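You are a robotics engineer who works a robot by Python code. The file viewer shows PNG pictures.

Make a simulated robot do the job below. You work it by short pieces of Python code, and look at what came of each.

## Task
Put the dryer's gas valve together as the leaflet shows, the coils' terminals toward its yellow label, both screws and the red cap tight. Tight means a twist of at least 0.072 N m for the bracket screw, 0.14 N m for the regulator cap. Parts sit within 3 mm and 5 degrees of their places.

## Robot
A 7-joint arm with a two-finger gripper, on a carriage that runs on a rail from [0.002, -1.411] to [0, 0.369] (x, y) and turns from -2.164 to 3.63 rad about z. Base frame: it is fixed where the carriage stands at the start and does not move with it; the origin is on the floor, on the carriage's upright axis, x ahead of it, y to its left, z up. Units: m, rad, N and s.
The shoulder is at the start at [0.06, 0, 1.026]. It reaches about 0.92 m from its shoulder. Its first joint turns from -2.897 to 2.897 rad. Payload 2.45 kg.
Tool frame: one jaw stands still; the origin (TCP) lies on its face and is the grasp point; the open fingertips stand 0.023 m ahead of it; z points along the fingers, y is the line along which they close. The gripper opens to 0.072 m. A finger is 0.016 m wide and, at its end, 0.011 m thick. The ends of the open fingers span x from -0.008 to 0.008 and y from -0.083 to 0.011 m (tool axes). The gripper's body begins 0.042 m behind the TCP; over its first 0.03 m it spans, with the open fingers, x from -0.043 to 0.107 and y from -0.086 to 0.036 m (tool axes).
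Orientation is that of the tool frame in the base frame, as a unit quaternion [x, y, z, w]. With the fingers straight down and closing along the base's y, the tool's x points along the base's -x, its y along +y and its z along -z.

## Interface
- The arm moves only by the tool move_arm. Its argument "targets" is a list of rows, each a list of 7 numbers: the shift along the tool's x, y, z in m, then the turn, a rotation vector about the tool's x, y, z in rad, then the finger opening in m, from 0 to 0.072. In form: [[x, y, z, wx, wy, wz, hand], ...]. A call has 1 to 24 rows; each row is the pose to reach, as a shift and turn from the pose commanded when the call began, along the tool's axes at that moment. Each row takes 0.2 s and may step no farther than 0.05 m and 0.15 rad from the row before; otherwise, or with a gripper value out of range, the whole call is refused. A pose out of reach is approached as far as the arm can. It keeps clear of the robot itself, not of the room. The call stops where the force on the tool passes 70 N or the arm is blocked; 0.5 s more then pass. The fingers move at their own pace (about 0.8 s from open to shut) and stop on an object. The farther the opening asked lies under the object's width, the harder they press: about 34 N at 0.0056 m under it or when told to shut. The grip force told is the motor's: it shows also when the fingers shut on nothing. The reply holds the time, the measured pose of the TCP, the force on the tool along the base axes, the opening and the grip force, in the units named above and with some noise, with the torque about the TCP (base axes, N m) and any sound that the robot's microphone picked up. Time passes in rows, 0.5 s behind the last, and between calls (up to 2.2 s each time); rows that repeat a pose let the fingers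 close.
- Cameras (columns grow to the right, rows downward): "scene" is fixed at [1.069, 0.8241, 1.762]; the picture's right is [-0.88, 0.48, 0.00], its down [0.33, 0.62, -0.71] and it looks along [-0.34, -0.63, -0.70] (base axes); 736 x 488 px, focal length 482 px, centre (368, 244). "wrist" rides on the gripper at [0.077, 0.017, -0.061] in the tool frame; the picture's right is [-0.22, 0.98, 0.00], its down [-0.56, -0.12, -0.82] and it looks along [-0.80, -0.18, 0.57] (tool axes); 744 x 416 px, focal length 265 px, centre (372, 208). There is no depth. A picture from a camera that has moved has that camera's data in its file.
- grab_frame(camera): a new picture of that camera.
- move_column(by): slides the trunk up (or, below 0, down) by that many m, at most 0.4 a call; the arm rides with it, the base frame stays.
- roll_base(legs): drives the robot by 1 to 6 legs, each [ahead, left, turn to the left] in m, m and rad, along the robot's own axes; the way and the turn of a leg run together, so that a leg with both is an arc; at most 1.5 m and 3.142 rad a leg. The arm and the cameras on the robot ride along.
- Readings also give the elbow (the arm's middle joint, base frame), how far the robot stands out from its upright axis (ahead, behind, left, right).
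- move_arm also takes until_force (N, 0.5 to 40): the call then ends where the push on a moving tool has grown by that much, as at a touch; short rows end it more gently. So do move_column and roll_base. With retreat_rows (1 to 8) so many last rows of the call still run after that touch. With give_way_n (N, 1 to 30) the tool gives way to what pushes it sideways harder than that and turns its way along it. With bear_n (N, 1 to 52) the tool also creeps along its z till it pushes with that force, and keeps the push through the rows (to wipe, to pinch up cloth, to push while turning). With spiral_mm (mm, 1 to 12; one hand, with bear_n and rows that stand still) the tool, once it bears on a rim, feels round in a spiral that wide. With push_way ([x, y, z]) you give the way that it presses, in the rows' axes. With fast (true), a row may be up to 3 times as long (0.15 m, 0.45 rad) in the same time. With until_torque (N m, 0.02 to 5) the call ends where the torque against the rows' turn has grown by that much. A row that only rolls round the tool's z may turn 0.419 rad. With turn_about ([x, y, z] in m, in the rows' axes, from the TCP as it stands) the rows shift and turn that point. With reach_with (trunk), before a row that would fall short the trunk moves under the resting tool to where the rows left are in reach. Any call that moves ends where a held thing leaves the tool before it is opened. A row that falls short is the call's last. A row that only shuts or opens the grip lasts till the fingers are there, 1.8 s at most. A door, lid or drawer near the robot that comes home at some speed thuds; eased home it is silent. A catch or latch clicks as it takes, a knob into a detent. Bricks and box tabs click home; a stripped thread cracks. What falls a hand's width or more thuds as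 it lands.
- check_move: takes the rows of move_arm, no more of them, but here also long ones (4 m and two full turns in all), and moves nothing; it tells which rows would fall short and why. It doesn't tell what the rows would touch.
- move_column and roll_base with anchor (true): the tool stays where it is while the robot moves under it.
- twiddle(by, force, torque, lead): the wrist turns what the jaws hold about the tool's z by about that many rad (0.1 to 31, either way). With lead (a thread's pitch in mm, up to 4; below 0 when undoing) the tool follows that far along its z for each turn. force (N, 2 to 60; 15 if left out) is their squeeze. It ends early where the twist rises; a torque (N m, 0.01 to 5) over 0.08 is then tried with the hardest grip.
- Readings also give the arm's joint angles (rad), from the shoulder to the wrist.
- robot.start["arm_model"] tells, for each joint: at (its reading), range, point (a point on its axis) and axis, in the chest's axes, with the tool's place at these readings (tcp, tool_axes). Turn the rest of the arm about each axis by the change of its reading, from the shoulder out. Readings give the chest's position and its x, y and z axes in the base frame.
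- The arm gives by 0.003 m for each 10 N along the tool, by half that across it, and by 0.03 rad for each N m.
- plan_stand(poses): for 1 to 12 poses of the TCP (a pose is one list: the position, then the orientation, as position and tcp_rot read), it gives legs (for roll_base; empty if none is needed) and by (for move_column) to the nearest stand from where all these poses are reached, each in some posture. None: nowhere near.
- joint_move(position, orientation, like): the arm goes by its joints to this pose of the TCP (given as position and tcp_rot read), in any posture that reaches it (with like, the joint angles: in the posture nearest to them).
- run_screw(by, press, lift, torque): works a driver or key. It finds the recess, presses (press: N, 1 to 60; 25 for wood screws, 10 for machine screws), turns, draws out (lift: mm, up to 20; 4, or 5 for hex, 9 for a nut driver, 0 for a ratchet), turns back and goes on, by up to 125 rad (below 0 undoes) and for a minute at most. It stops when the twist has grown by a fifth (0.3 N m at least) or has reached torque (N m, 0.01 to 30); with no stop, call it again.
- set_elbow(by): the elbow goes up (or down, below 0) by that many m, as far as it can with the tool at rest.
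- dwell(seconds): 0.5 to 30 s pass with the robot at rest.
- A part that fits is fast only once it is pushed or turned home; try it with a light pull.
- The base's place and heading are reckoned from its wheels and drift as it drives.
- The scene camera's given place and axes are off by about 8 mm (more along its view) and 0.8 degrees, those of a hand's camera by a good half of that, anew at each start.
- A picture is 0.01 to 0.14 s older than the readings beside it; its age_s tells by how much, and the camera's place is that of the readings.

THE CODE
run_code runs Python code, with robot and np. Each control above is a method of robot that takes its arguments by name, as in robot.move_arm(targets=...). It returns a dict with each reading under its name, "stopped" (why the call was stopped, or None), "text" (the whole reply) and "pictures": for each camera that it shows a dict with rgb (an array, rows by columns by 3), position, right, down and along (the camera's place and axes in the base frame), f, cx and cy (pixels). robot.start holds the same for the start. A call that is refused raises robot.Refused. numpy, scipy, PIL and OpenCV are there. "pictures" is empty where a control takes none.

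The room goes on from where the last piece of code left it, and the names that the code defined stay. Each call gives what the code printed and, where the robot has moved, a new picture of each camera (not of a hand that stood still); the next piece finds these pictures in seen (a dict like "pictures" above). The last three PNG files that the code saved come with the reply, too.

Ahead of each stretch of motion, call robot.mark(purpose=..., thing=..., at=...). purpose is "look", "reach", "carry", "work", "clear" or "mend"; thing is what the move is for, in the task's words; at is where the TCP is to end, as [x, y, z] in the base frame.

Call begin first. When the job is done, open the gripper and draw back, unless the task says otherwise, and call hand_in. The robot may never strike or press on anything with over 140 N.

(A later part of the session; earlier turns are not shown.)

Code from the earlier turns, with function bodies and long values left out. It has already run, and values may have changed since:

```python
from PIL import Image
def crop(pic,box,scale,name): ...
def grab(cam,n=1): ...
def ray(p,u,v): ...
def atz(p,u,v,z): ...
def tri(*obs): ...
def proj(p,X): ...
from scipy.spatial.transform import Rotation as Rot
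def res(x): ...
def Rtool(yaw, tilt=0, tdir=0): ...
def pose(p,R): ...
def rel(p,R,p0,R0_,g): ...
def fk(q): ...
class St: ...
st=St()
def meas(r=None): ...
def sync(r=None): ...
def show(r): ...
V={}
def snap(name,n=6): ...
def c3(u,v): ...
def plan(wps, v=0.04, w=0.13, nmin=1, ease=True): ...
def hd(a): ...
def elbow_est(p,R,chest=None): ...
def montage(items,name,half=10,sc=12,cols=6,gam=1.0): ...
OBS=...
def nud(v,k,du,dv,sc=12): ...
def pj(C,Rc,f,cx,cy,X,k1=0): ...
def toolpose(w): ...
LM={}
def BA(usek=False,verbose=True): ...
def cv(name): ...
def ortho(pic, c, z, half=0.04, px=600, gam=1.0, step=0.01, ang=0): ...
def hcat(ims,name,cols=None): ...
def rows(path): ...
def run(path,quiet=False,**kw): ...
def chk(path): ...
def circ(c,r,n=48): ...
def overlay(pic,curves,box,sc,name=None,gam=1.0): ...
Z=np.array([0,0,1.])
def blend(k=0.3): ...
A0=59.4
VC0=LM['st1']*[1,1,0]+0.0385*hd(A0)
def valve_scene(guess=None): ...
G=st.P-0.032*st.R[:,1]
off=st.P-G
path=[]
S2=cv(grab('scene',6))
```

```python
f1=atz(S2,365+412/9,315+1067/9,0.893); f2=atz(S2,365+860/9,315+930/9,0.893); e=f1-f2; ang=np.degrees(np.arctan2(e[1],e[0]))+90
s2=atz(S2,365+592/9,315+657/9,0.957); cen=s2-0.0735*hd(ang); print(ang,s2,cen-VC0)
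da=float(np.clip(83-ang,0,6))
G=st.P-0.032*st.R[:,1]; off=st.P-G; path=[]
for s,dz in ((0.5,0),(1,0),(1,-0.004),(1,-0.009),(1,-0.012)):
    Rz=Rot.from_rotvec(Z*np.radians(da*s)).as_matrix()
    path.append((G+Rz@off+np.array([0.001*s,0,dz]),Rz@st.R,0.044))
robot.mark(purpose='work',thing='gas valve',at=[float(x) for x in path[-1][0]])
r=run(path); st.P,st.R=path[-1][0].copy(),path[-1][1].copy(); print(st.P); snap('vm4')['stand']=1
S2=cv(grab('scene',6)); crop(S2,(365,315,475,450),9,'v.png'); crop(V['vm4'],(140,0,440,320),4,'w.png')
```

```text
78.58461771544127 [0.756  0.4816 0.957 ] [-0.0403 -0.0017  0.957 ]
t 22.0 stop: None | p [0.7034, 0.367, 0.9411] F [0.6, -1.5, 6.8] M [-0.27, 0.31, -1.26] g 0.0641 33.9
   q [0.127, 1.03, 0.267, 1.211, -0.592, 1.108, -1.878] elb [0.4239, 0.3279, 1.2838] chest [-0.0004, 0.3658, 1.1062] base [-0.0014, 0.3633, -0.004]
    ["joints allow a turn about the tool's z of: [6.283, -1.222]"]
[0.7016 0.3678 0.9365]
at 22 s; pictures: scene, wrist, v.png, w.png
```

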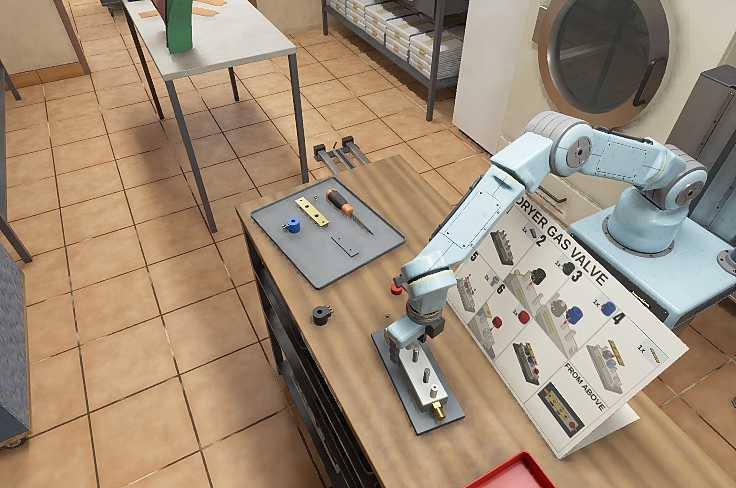

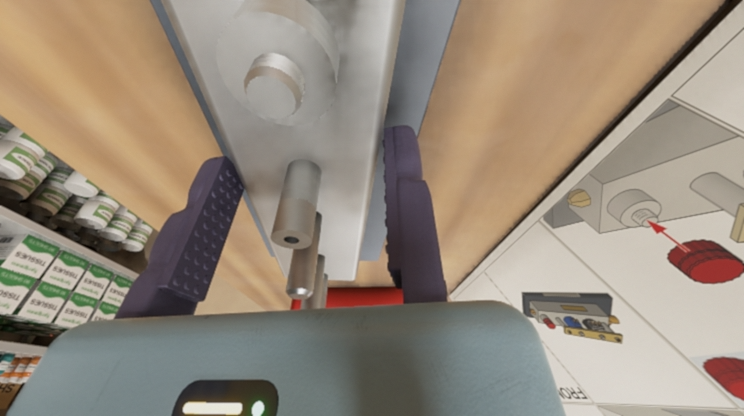

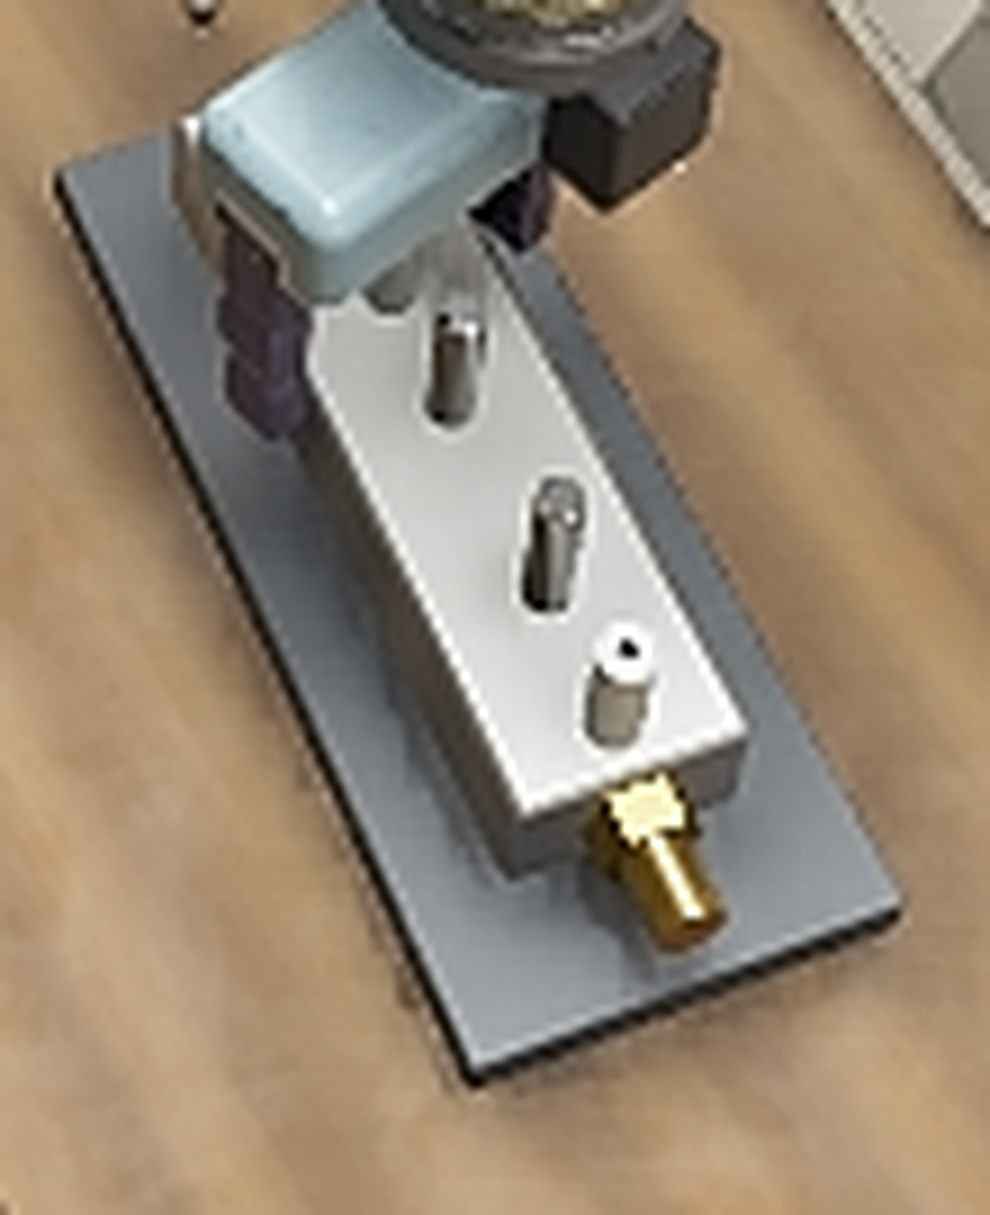

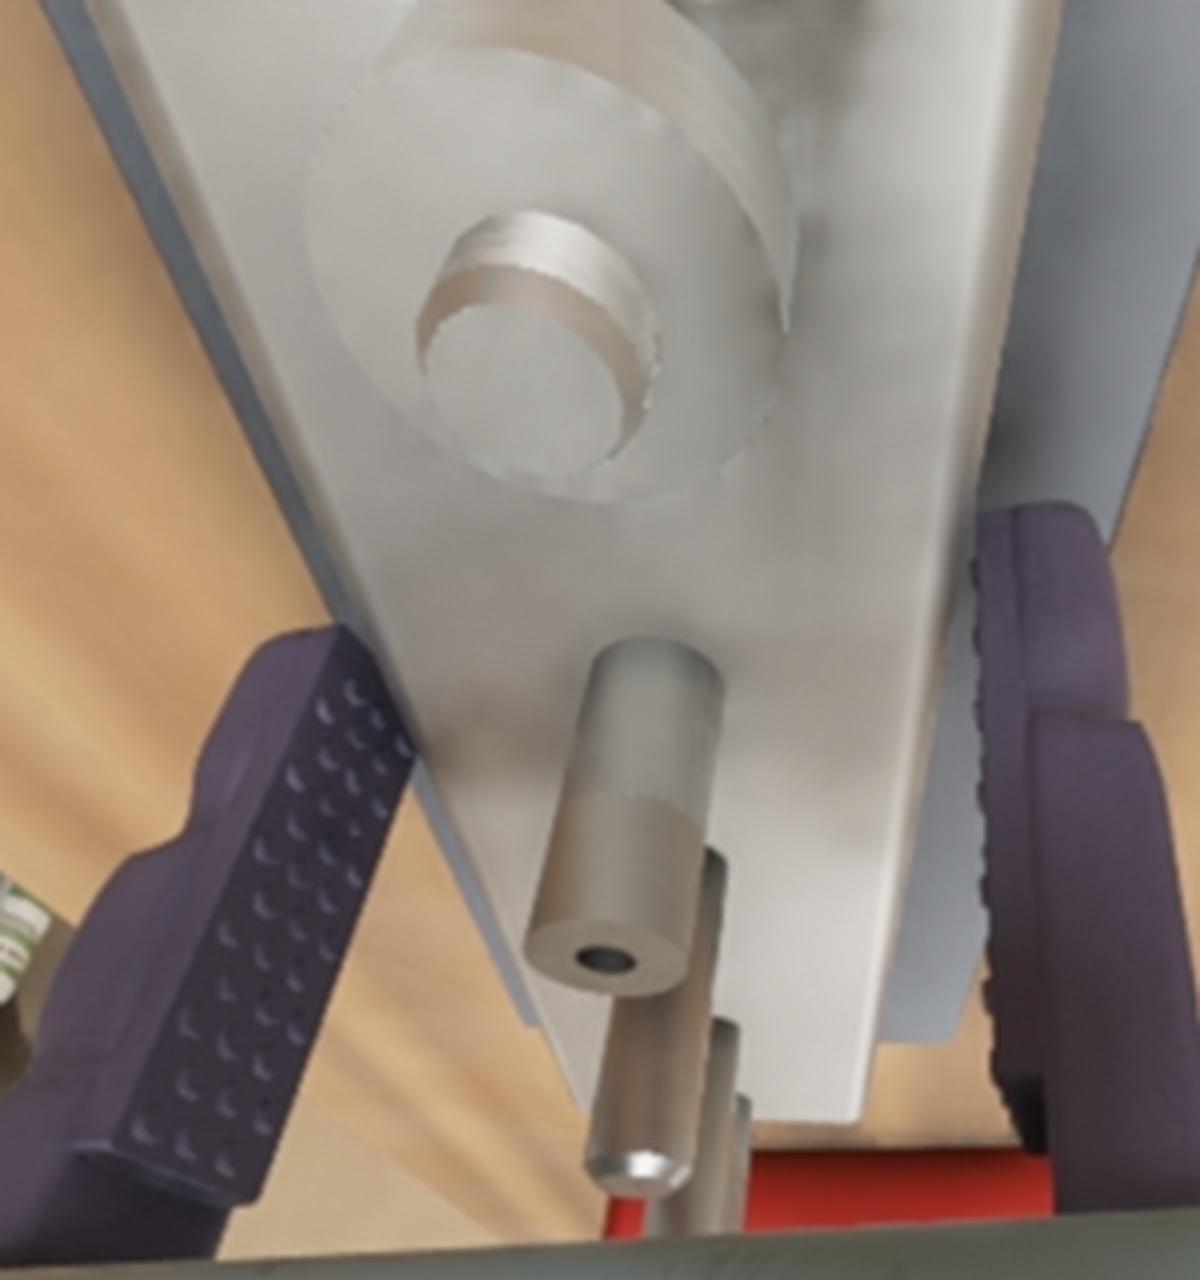

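```python
Pm,Rm=meas(); G=Pm-0.032*Rm[:,1]
h0=np.degrees(np.arctan2(st.R[1,0],st.R[0,0]))%360; print(h0,G)
def about(G,h,dy,dz=0,tilt=0,tdir=0):
    R=Rtool(h,tilt,tdir); return np.array(G)+dy*R[:,1]+dz*Z,R
pre=[(*about(G,h0-5,0.0335),0.072),(*about(G,h0-12,0.036,0.004),0.072),(*about(G,h0-20,0.036,0.025),0.072),(*about(G,h0-26,0.036,0.052),0.072)]
sv=(st.P,st.R,st.g); st.P,st.R,st.g=pre[-1]
rest=plan([((0.71,0.375,1.045),Rtool(185.5))],w=0.14,ease=False); st.P,st.R,st.g=sv
path=pre+rest; print(len(path),chk(path))
robot.mark(purpose='clear',thing='gas valve',at=[0.71,0.375,1.045])
r=run(path); snap('va')['stand']=1
S3=grab('scene',8); V['S3']=S3; crop(S3,(365,315,475,450),9,'v.png'); crop(V['va'],(220,0,660,260),3.5,'w.png')
```

```text
283.8153822845587 [0.7348 0.3731 0.9408]
14 every row is in reach
t 25.4 stop: None | p [0.7101, 0.376, 1.0449] F [0.3, 0.3, -0.2] M [0.0, 0.0, -0.02] g 0.0722 0.1
   q [-0.066, 0.897, -0.101, 1.115, -0.286, 1.332, -0.501] elb [0.4011, 0.385, 1.3311] chest [-0.0001, 0.3659, 1.1058] base [-0.0014, 0.3633, -0.004]
    ["joints allow a turn about the tool's z of: [4.887, -2.793]"]
at 25 s; pictures: scene, wrist, v.png, w.png
```

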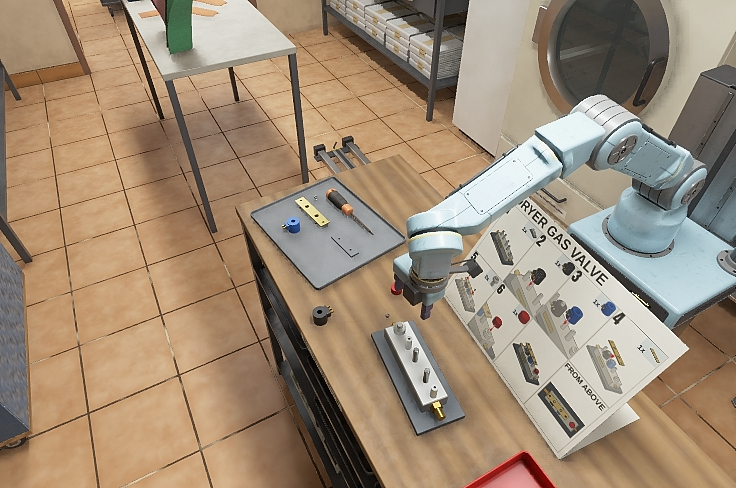

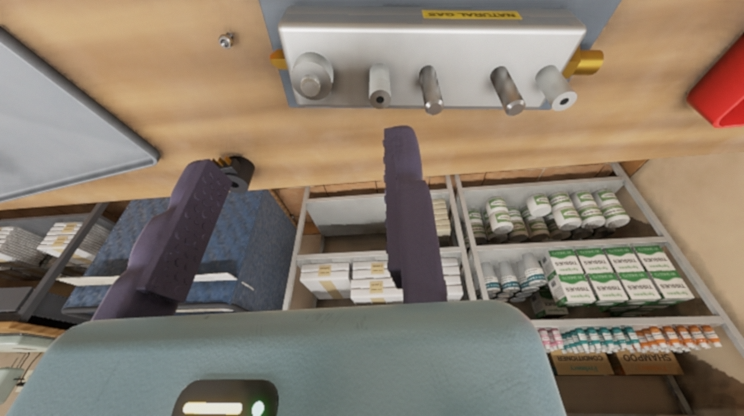

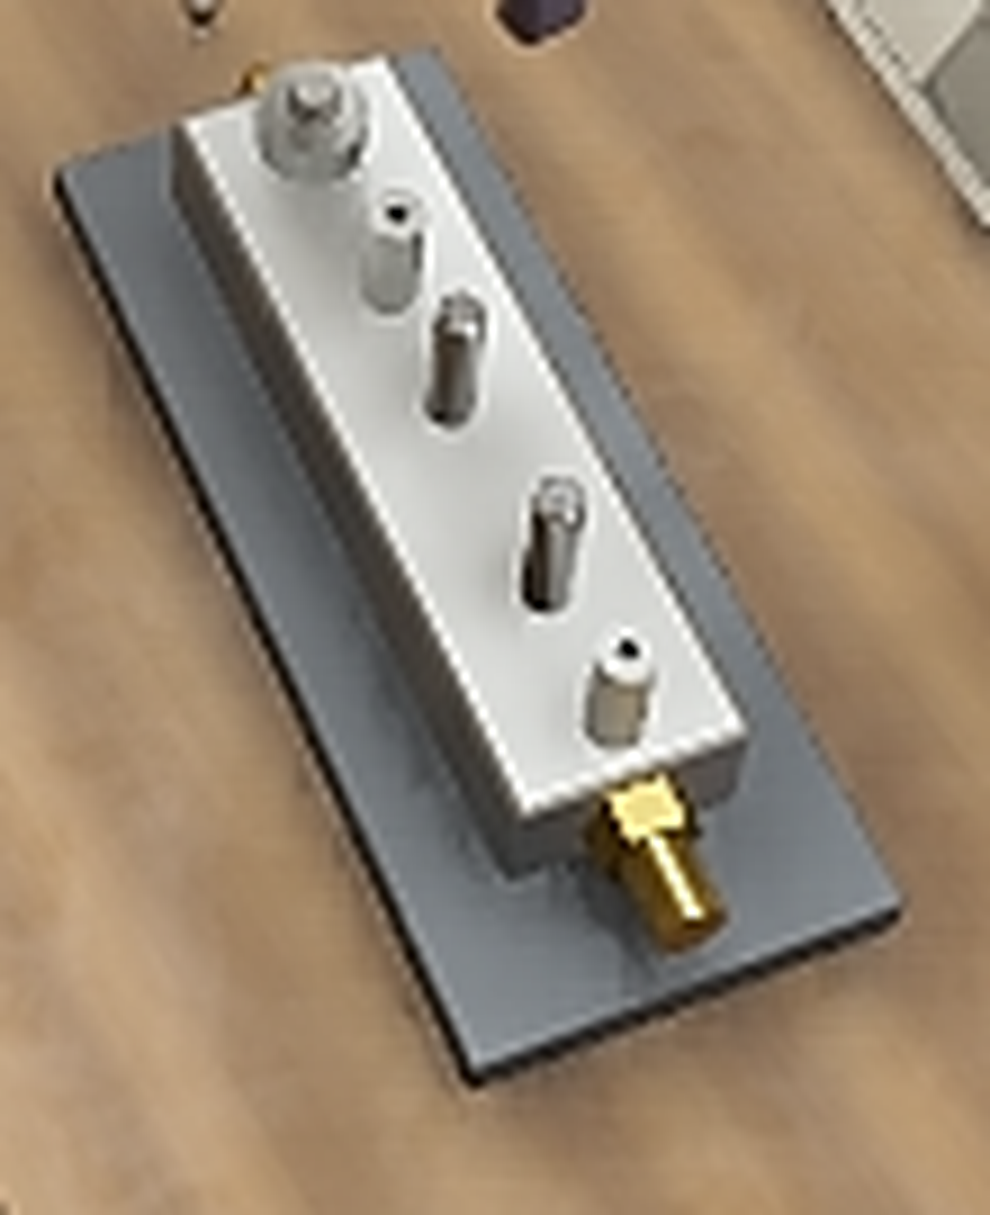

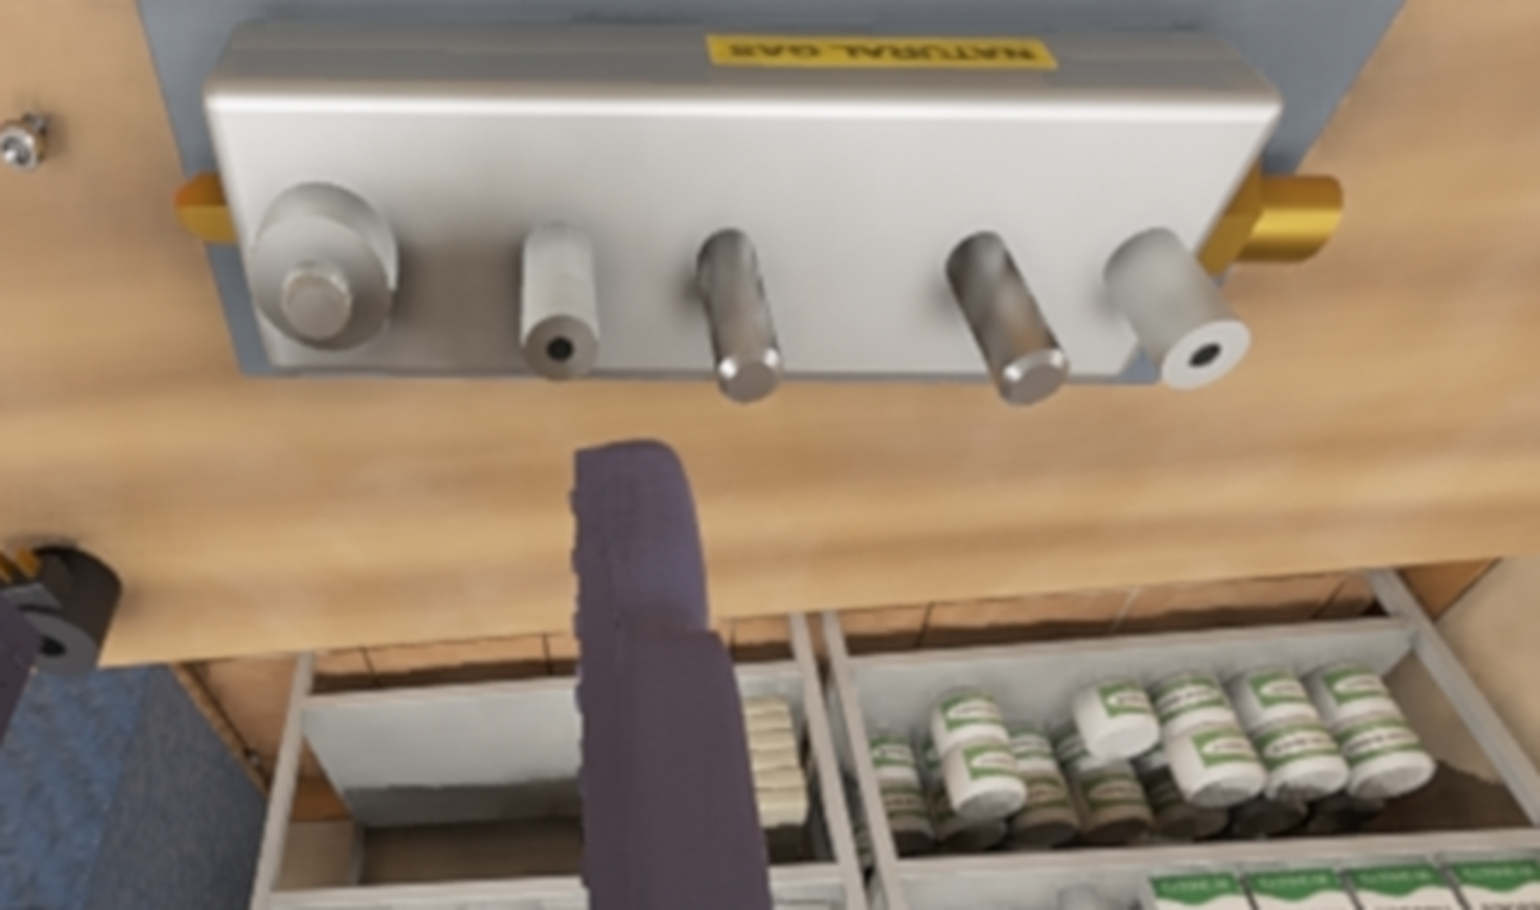

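```python
OBS['S'].update({k:(365+u/9,315+v/9) for k,(u,v) in dict(n1=(396,213),n2=(628,649),np1=(461,311),np2=(560,496),nreg=(315,92)).items()})
OBS['va']={k:(220+u/3.5,v/3.5) for k,(u,v) in dict(n1=(560,347.5),n2=(1205,354),np1=(748,380),np2=(1032,383),nreg=(316,307),black=(48,647)).items()}
BA(verbose=False)
for k in ('nreg','n1','np1','np2','n2','black'): print(k,LM[k],np.linalg.norm((LM[k]-LM['n1'])[:2]))
e=LM['n2']-LM['n1']; A1=np.degrees(np.arctan2(e[1],e[0])); print(A1)
for s in (0,0.031,0.0385,0.056): print(s,np.linalg.norm(LM['n1']+s*hd(A1)-(LM['st1']+s*hd(A0))))
crop(V['va'],(205,20,250,65),20,'w.png')
print('screw',tri((cv('va'),225.2,42.6),(cv('S'),305+991/12,275+488/12)))
```

```text
cost 14.512127593567861 80 cw [-0.0052  0.0003  0.0101 -0.0074  0.0023 -0.0073] sd [0.0003 0.0005 0.0007 0.0023 0.002  0.0019] C [ 0.0702  0.0103 -0.0557] 
cs [-0.004  -0.003   0.014   0.0011  0.0022 -0.0016] ex [ 0.0009 -0.008  -0.     -0.     -0.0781 -0.    ] 
dg [[ 0.      0.0022  0.0003]
 [-0.     -0.      0.    ]]
nreg [0.7283 0.3291 0.9442] 0.04368922774716809
n1 [0.7341 0.3724 0.9558] 0.0
np1 [0.7387 0.4037 0.9639] 0.03169503781117556
np2 [0.7448 0.4512 0.9643] 0.07951546696359774
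n2 [0.7486 0.4832 0.9563] 0.11177737547219867
black [0.8502 0.1953 0.9103] 0.21171587023176677
82.56105099146978
0 0.028857957407598476
0.031 0.04007632630572715
0.0385 0.042892339217866456
0.056 0.0495523677507429
screw (array([0.7168, 0.2614, 0.8908]), [0.0006, 0.0006])
at 25 s; pictures: w.png
```

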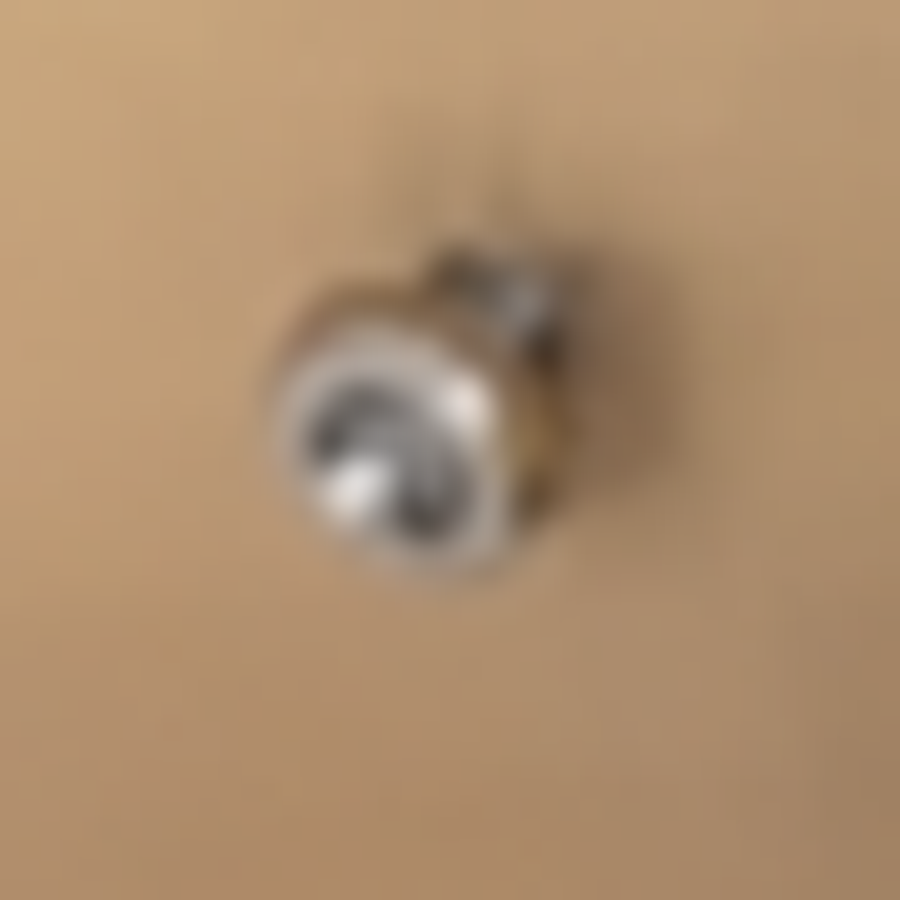

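```python
st.stand=1
def roll(dy,**kw):
    b0=np.array(st.last['robot x, y, heading']); P,R=st.P.copy(),st.R.copy()
    r=robot.roll_base(legs=[[0,float(dy),0]],**kw); st.last=r; b1=np.array(r['robot x, y, heading']); st.stand+=1
    Pm,Rm=meas(); print('rolled',b1-b0,'tcp moved',Pm-P)
    st.P=np.array([(P[0]+Pm[0])/2,Pm[1],(P[2]+Pm[2])/2]); st.R=Rot.from_matrix([R,Rm]).mean().as_matrix(); show(r)
_snap=snap
def snap(name,n=6):
    w=_snap(name,n); w['stand']=st.stand; return w
blend(0.3)
HB=185.5; Rb=Rtool(HB,35,HB-180)
F=LM['black']-0.008*Z-0.001*hd(HB)
Pb=F-0.023*Rb[:,2]+0.016*Rb[:,1]
robot.mark(purpose='reach',thing='black coil',at=[float(x) for x in Pb])
roll(-0.165); snap('r2')
Ph=Pb+0.007*Rb[:,1]+0.04*Z+0.008*hd(HB)
path=plan([(Ph,Rb,0.048)]); print(len(path),chk(path),elbow_est(Pb,Rb))
r=run(path); blend(); snap('bh'); crop(V['r2'],(100,0,744,260),2.4,'w0.png'); crop(V['bh'],(220,0,480,260),5,'w.png')
```

```text
rolled [ 0.0051 -0.163   0.004 ] tcp moved [ 0.0008 -0.1617  0.    ]
t 27.1 stop: None | p [0.7108, 0.2136, 1.045] F [0.0, 0.0, 0.7] M [0.0, 0.0, -0.02] g 0.0722 0.0
   q [-0.066, 0.897, -0.101, 1.115, -0.286, 1.332, -0.504] elb [0.4, 0.219, 1.3283] chest [-0.0001, 0.2018, 1.1078] base [0.0037, 0.2003, 0.0]
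6 every row is in reach (np.float64(0.674), array([0.4487, 0.2008, 1.2305]), array([0.7329, 0.2001, 1.0699]))
t 29.0 stop: None | p [0.829, 0.2146, 0.9617] F [-1.2, 0.1, 0.7] M [0.01, 0.01, 0.0] g 0.0475 0.0
   q [0.003, 1.084, 0.021, 1.093, 0.009, 0.412, -0.293] elb [0.4351, 0.2, 1.2606] chest [-0.0001, 0.202, 1.1062] base [0.0004, 0.2006, -0.006]
    ["joints allow a turn about the tool's z of: [4.014, -3.316]"]
at 29 s; pictures: scene, wrist, w0.png, w.png
```

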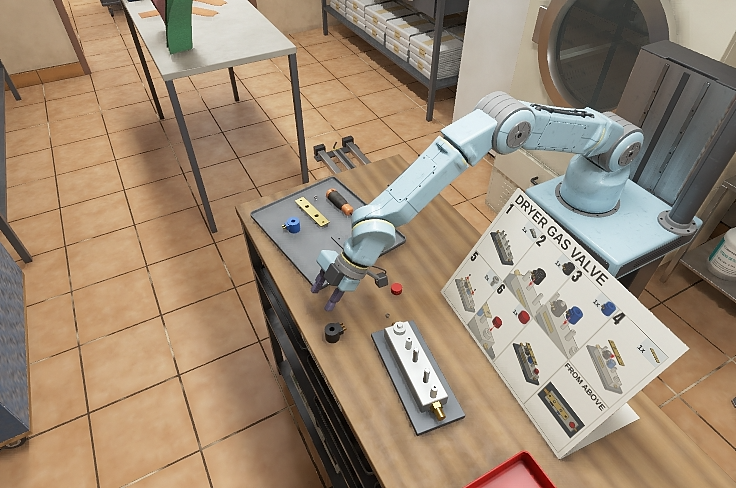

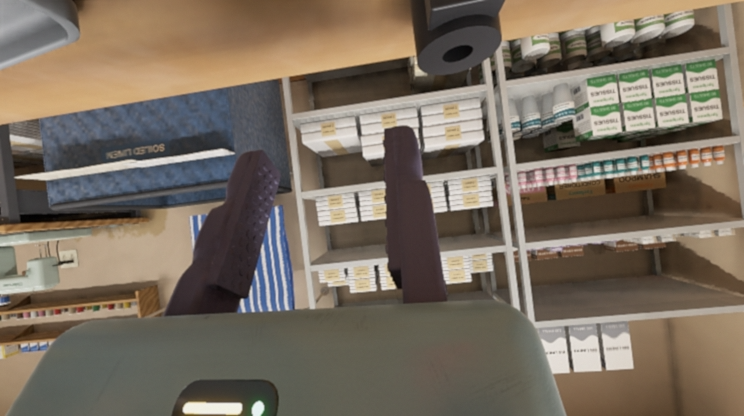

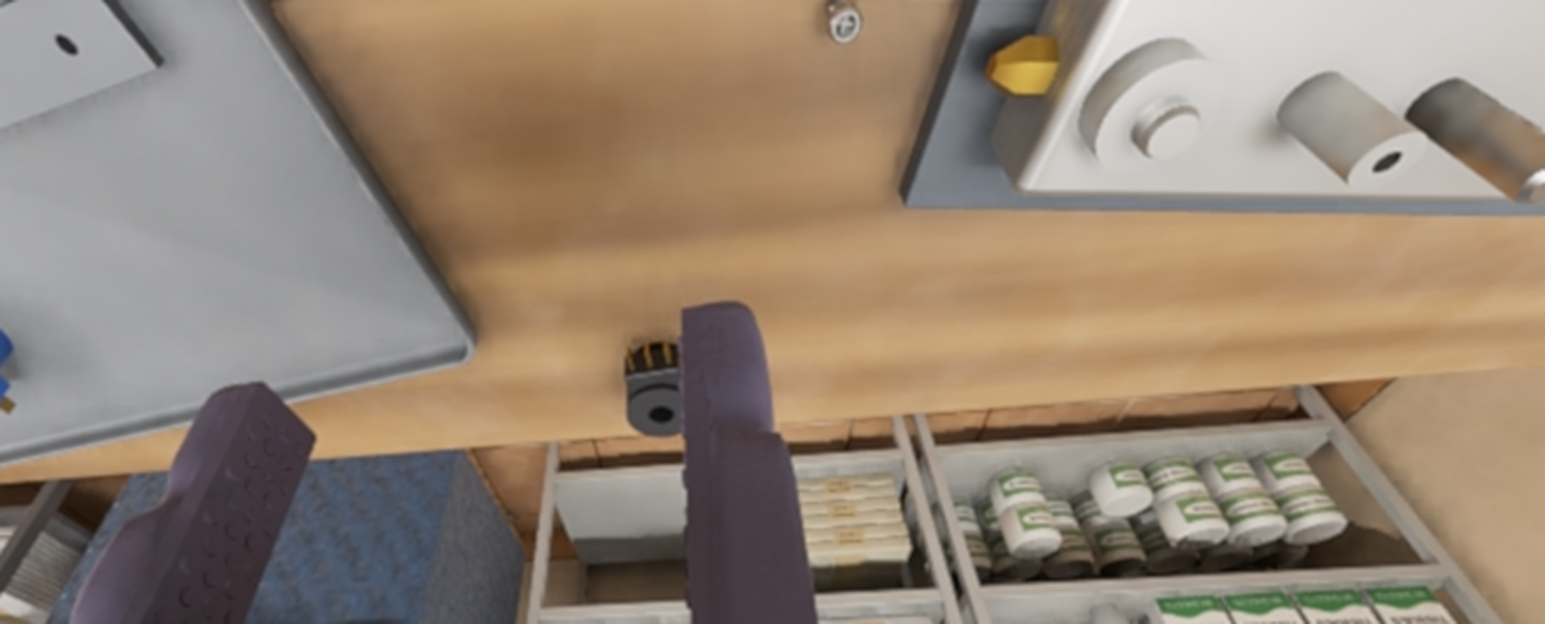

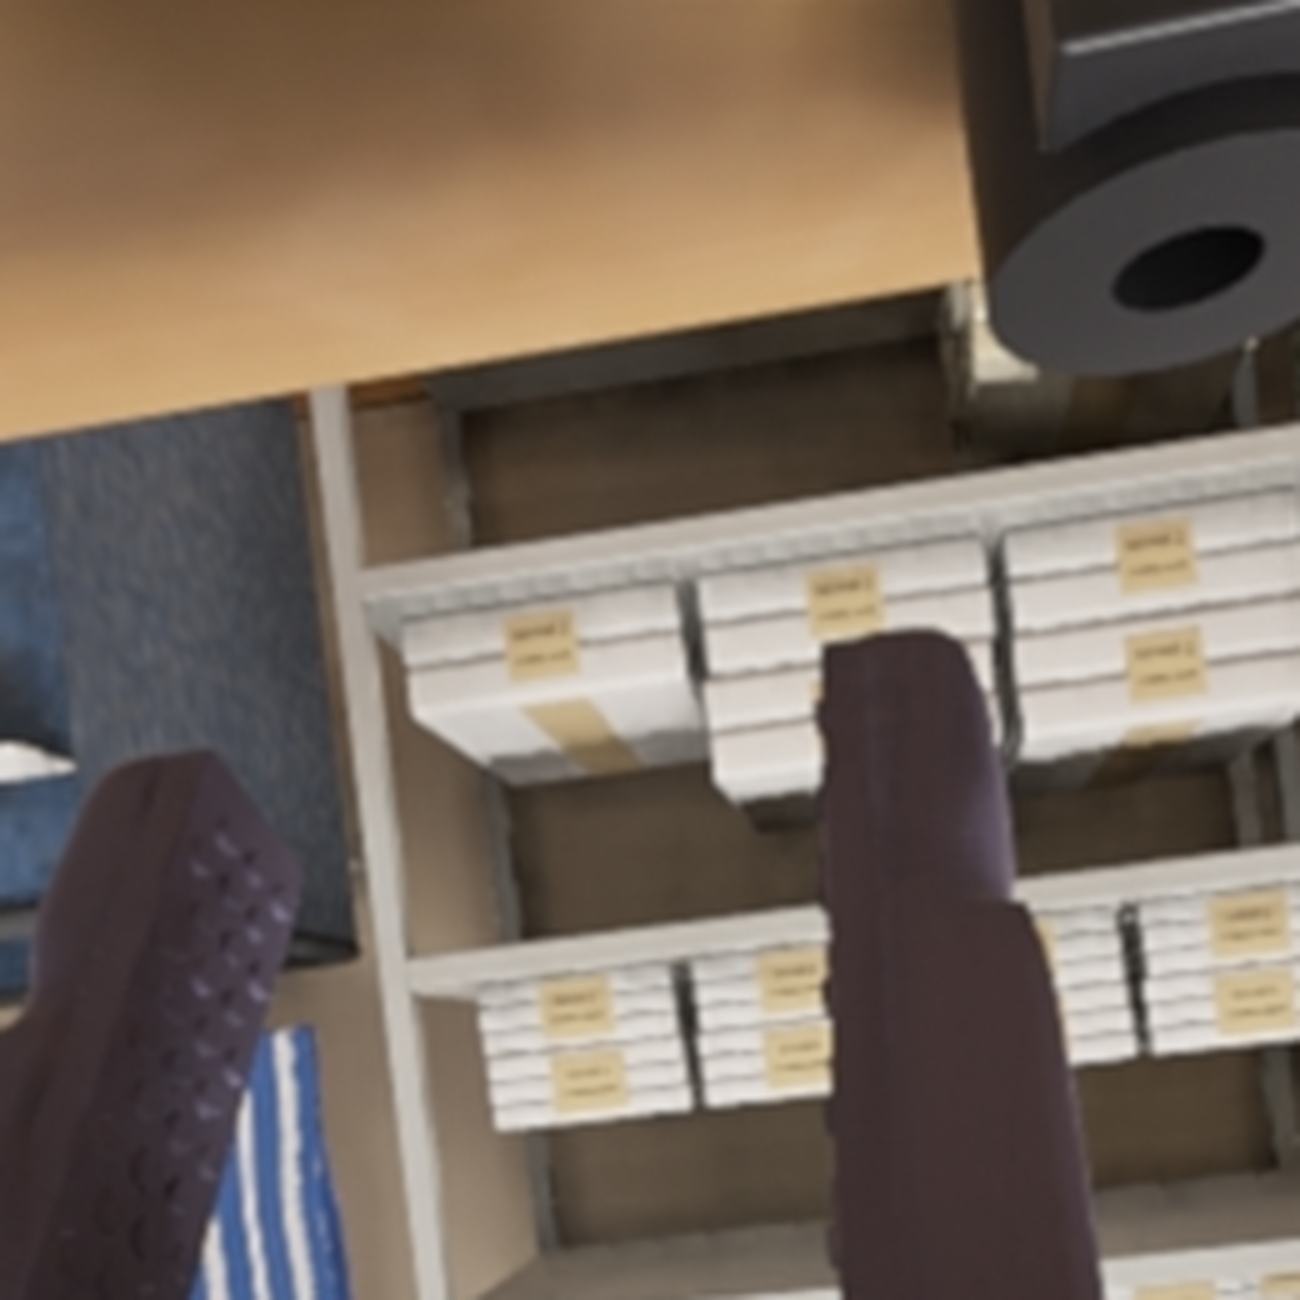

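```python
S4=grab('scene',8); V['S4']=S4
d=np.abs(S4['rgb'].astype(int)-S3['rgb']).max(2); Image.fromarray(np.clip(d*4,0,255).astype(np.uint8)).resize((1472,976)).save('d.png')
crop(S4,(305,305,365,355),14,'b.png')
OBS['r2']={k:(100+u/2.4,v/2.4) for k,(u,v) in dict(black=(661,414),gh2=(66,44),n1=(1387,162),nreg=(1173,133)).items()}
BA(verbose=False); print({k:LM[k] for k in ('black','n1','n2','np2')})
c=cv('bh'); K=atz(c,220+1188/5,268/5,LM['black'][2]); print(K)
hcat([ortho(c,K,K[2],0.04,700,0.6),ortho(cv('S4'),K,K[2],0.04,700,0.6)],'o.png')
```

```text
cost 15.020139478929696 88 cw [-0.0052  0.0003  0.0101 -0.0069  0.002  -0.0072] sd [0.0003 0.0004 0.0007 0.0021 0.002  0.0019] C [ 0.0702  0.0103 -0.0558] 
cs [-0.0039 -0.0039  0.0134 -0.0001  0.0019 -0.0017] ex [ 0.0009 -0.008  -0.     -0.     -0.0778 -0.    ] 
dg [[ 0.0003  0.0022  0.0004]
 [ 0.0003  0.      0.0004]
 [-0.     -0.      0.    ]]
{'black': array([0.8507, 0.1954, 0.91  ]), 'n1': array([0.7344, 0.3728, 0.956 ]), 'n2': array([0.7489, 0.4835, 0.9564]), 'np2': array([0.7451, 0.4515, 0.9644])}
[0.8481 0.2489 0.91  ]
at 29 s; pictures: d.png, b.png, o.png
```

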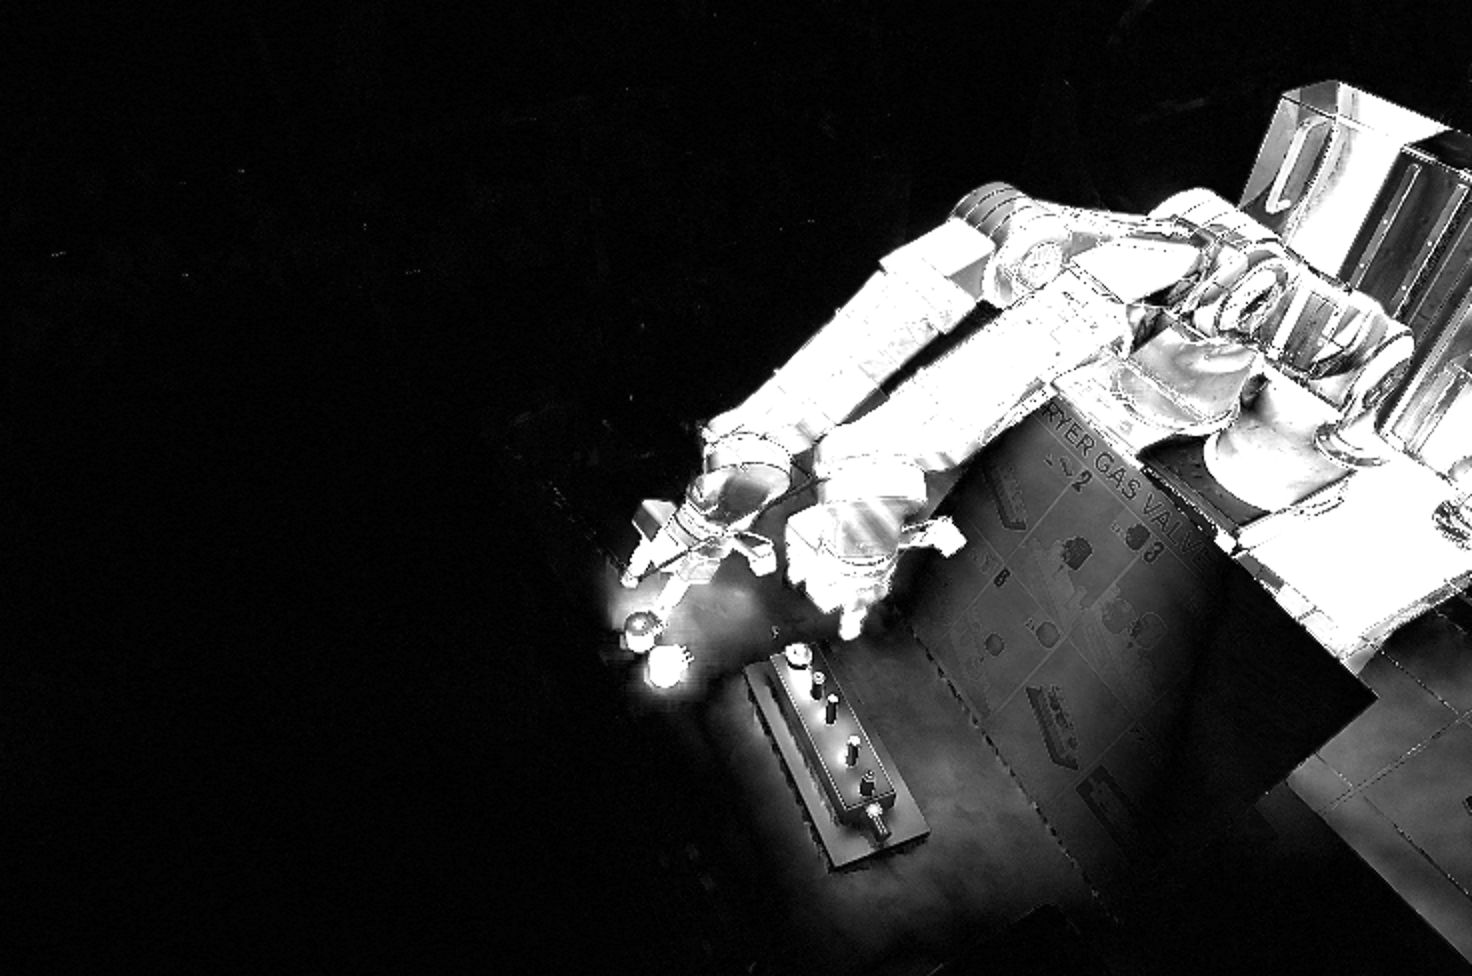

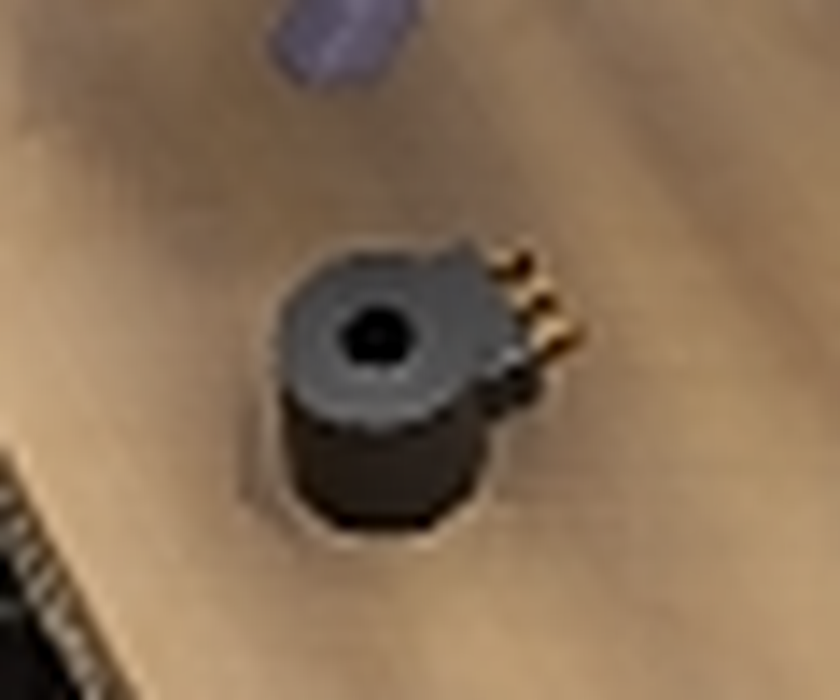

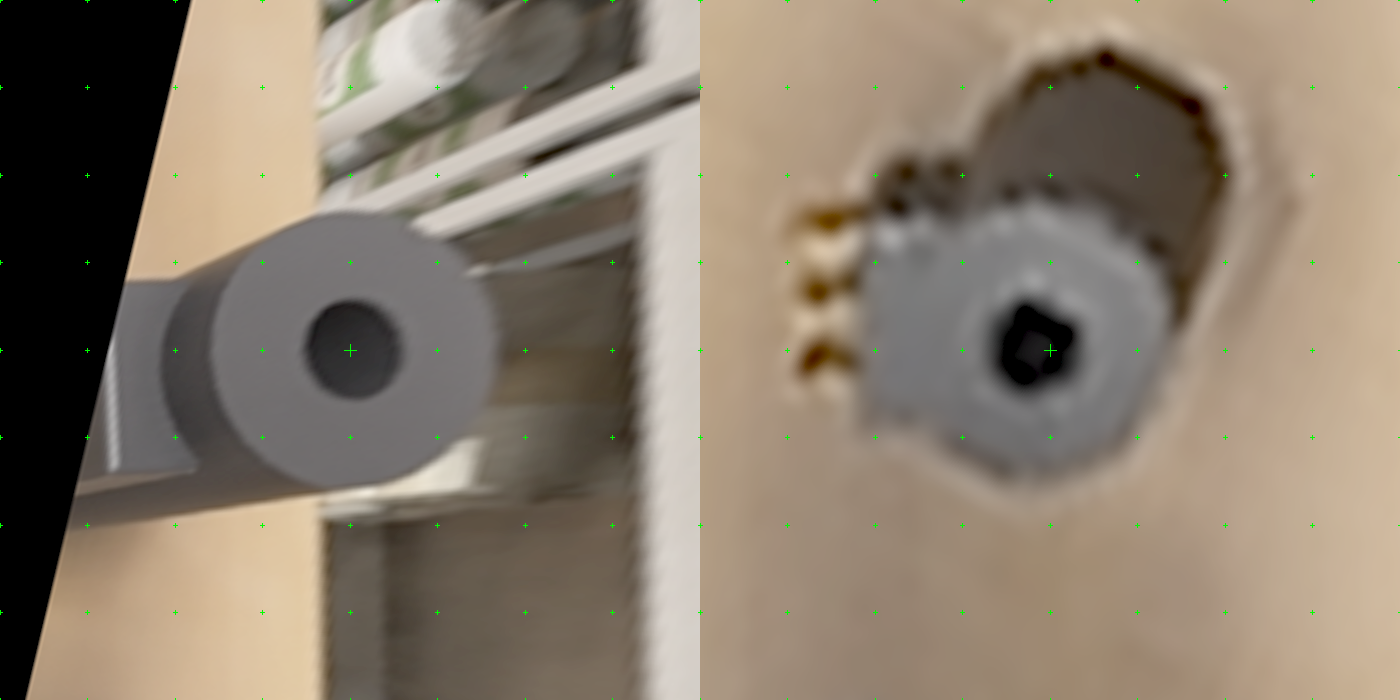

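```python
K=np.array([0.8468,0.249,0.9103]); HB=184; Rb=Rtool(HB,30,HB-180)
F=K-0.0075*Z-0.0005*hd(HB)
Pb=F-0.023*Rb[:,2]+0.016*Rb[:,1]
robot.mark(purpose='reach',thing='black coil',at=[float(x) for x in Pb])
y=Rb[:,1]
path=[(st.P+0.45*(Pb+0.005*y+0.036*Z-st.P),Rtool(184.8,32.5,4.8),0.046),(Pb+0.002*y+0.033*Z,Rb,0.044),(Pb+0.005*y+0.024*Z,Rb,0.044),(Pb+0.005*y+0.012*Z,Rb,0.044),(Pb+0.004*y+0.003*Z,Rb,0.044)]
print(chk(path),elbow_est(Pb,Rb))
r=run(path); blend(); snap('bh2'); c=cv('bh2')
overlay(c,[circ(K,0.016),circ(K,0.0055),circ(K-0.028*Z,0.016)],(220,20,480,260),5,'w.png',0.6)
```

```text
every row is in reach (np.float64(0.687), array([0.4502, 0.2339, 1.2198]), array([0.7441, 0.2579, 1.08  ]))
t 30.5 stop: None | p [0.8358, 0.266, 0.9255] F [0.1, 0.2, 0.5] M [0.0, 0.01, -0.03] g 0.0438 0.2
   q [-0.12, 1.192, -0.08, 0.939, -0.024, 0.565, -0.195] elb [0.4468, 0.2466, 1.2209] chest [-0.0001, 0.2019, 1.1062] base [0.0004, 0.2006, -0.006]
    ["joints allow a turn about the tool's z of: [3.84, -3.316]"]
at 31 s; pictures: scene, wrist, w.png
```

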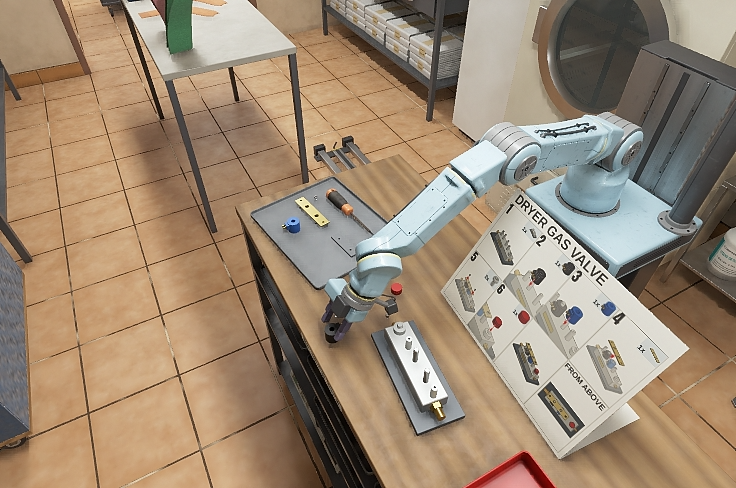

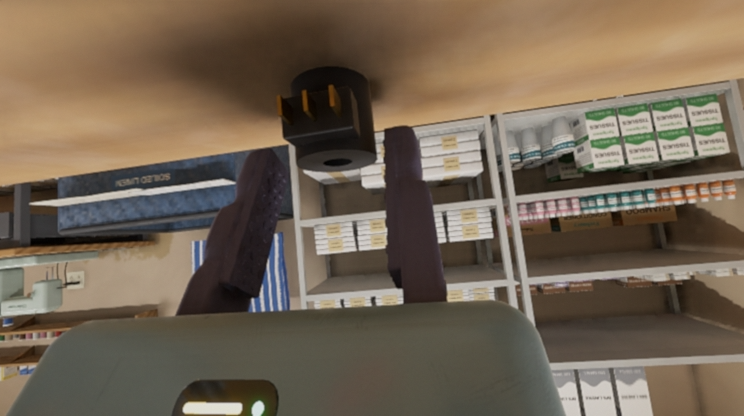

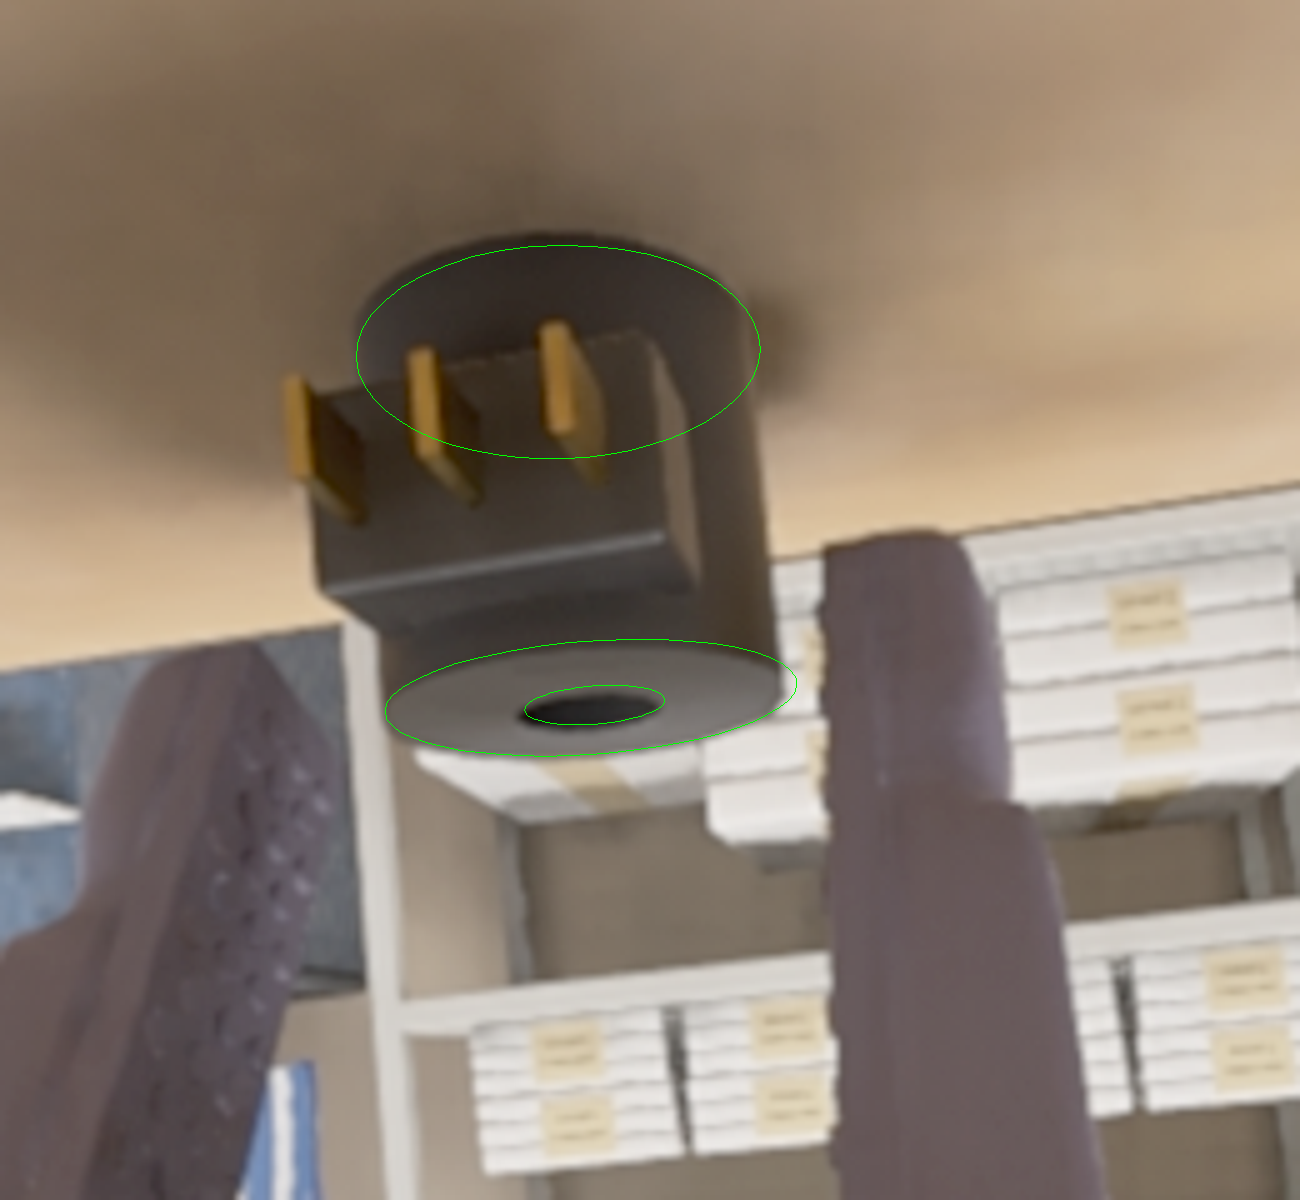

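```python
P_,R_=toolpose(V['bh2']); K2=K-0.0005*y; print(R_.T@(K2-P_))
dy=(R_.T@(K2-P_))[1]+0.0157
Pt=st.P+dy*y-0.003*Z
path=[(Pt,Rb,0.036),(Pt,Rb,0.024)]
r=run(path); snap('bg'); c=cv('bg')
overlay(c,[circ(K2,0.0157),circ(K2,0.0055),circ(K2-0.029*Z,0.0157)],(250,40,450,220),7,'w.png',0.6)
```

```text
[-0.0008 -0.0193  0.0187]
t 31.2 stop: None | p [0.8349, 0.2632, 0.9212] F [-0.7, 0.0, 0.3] M [0.01, 0.0, -0.01] g 0.0311 25.9
   q [-0.119, 1.199, -0.086, 0.932, -0.028, 0.572, -0.199] elb [0.4506, 0.2454, 1.22] chest [-0.0001, 0.2019, 1.1062] base [0.0004, 0.2005, -0.006]
    ["joints allow a turn about the tool's z of: [3.84, -3.316]"]
at 31 s; pictures: scene, wrist, w.png
```

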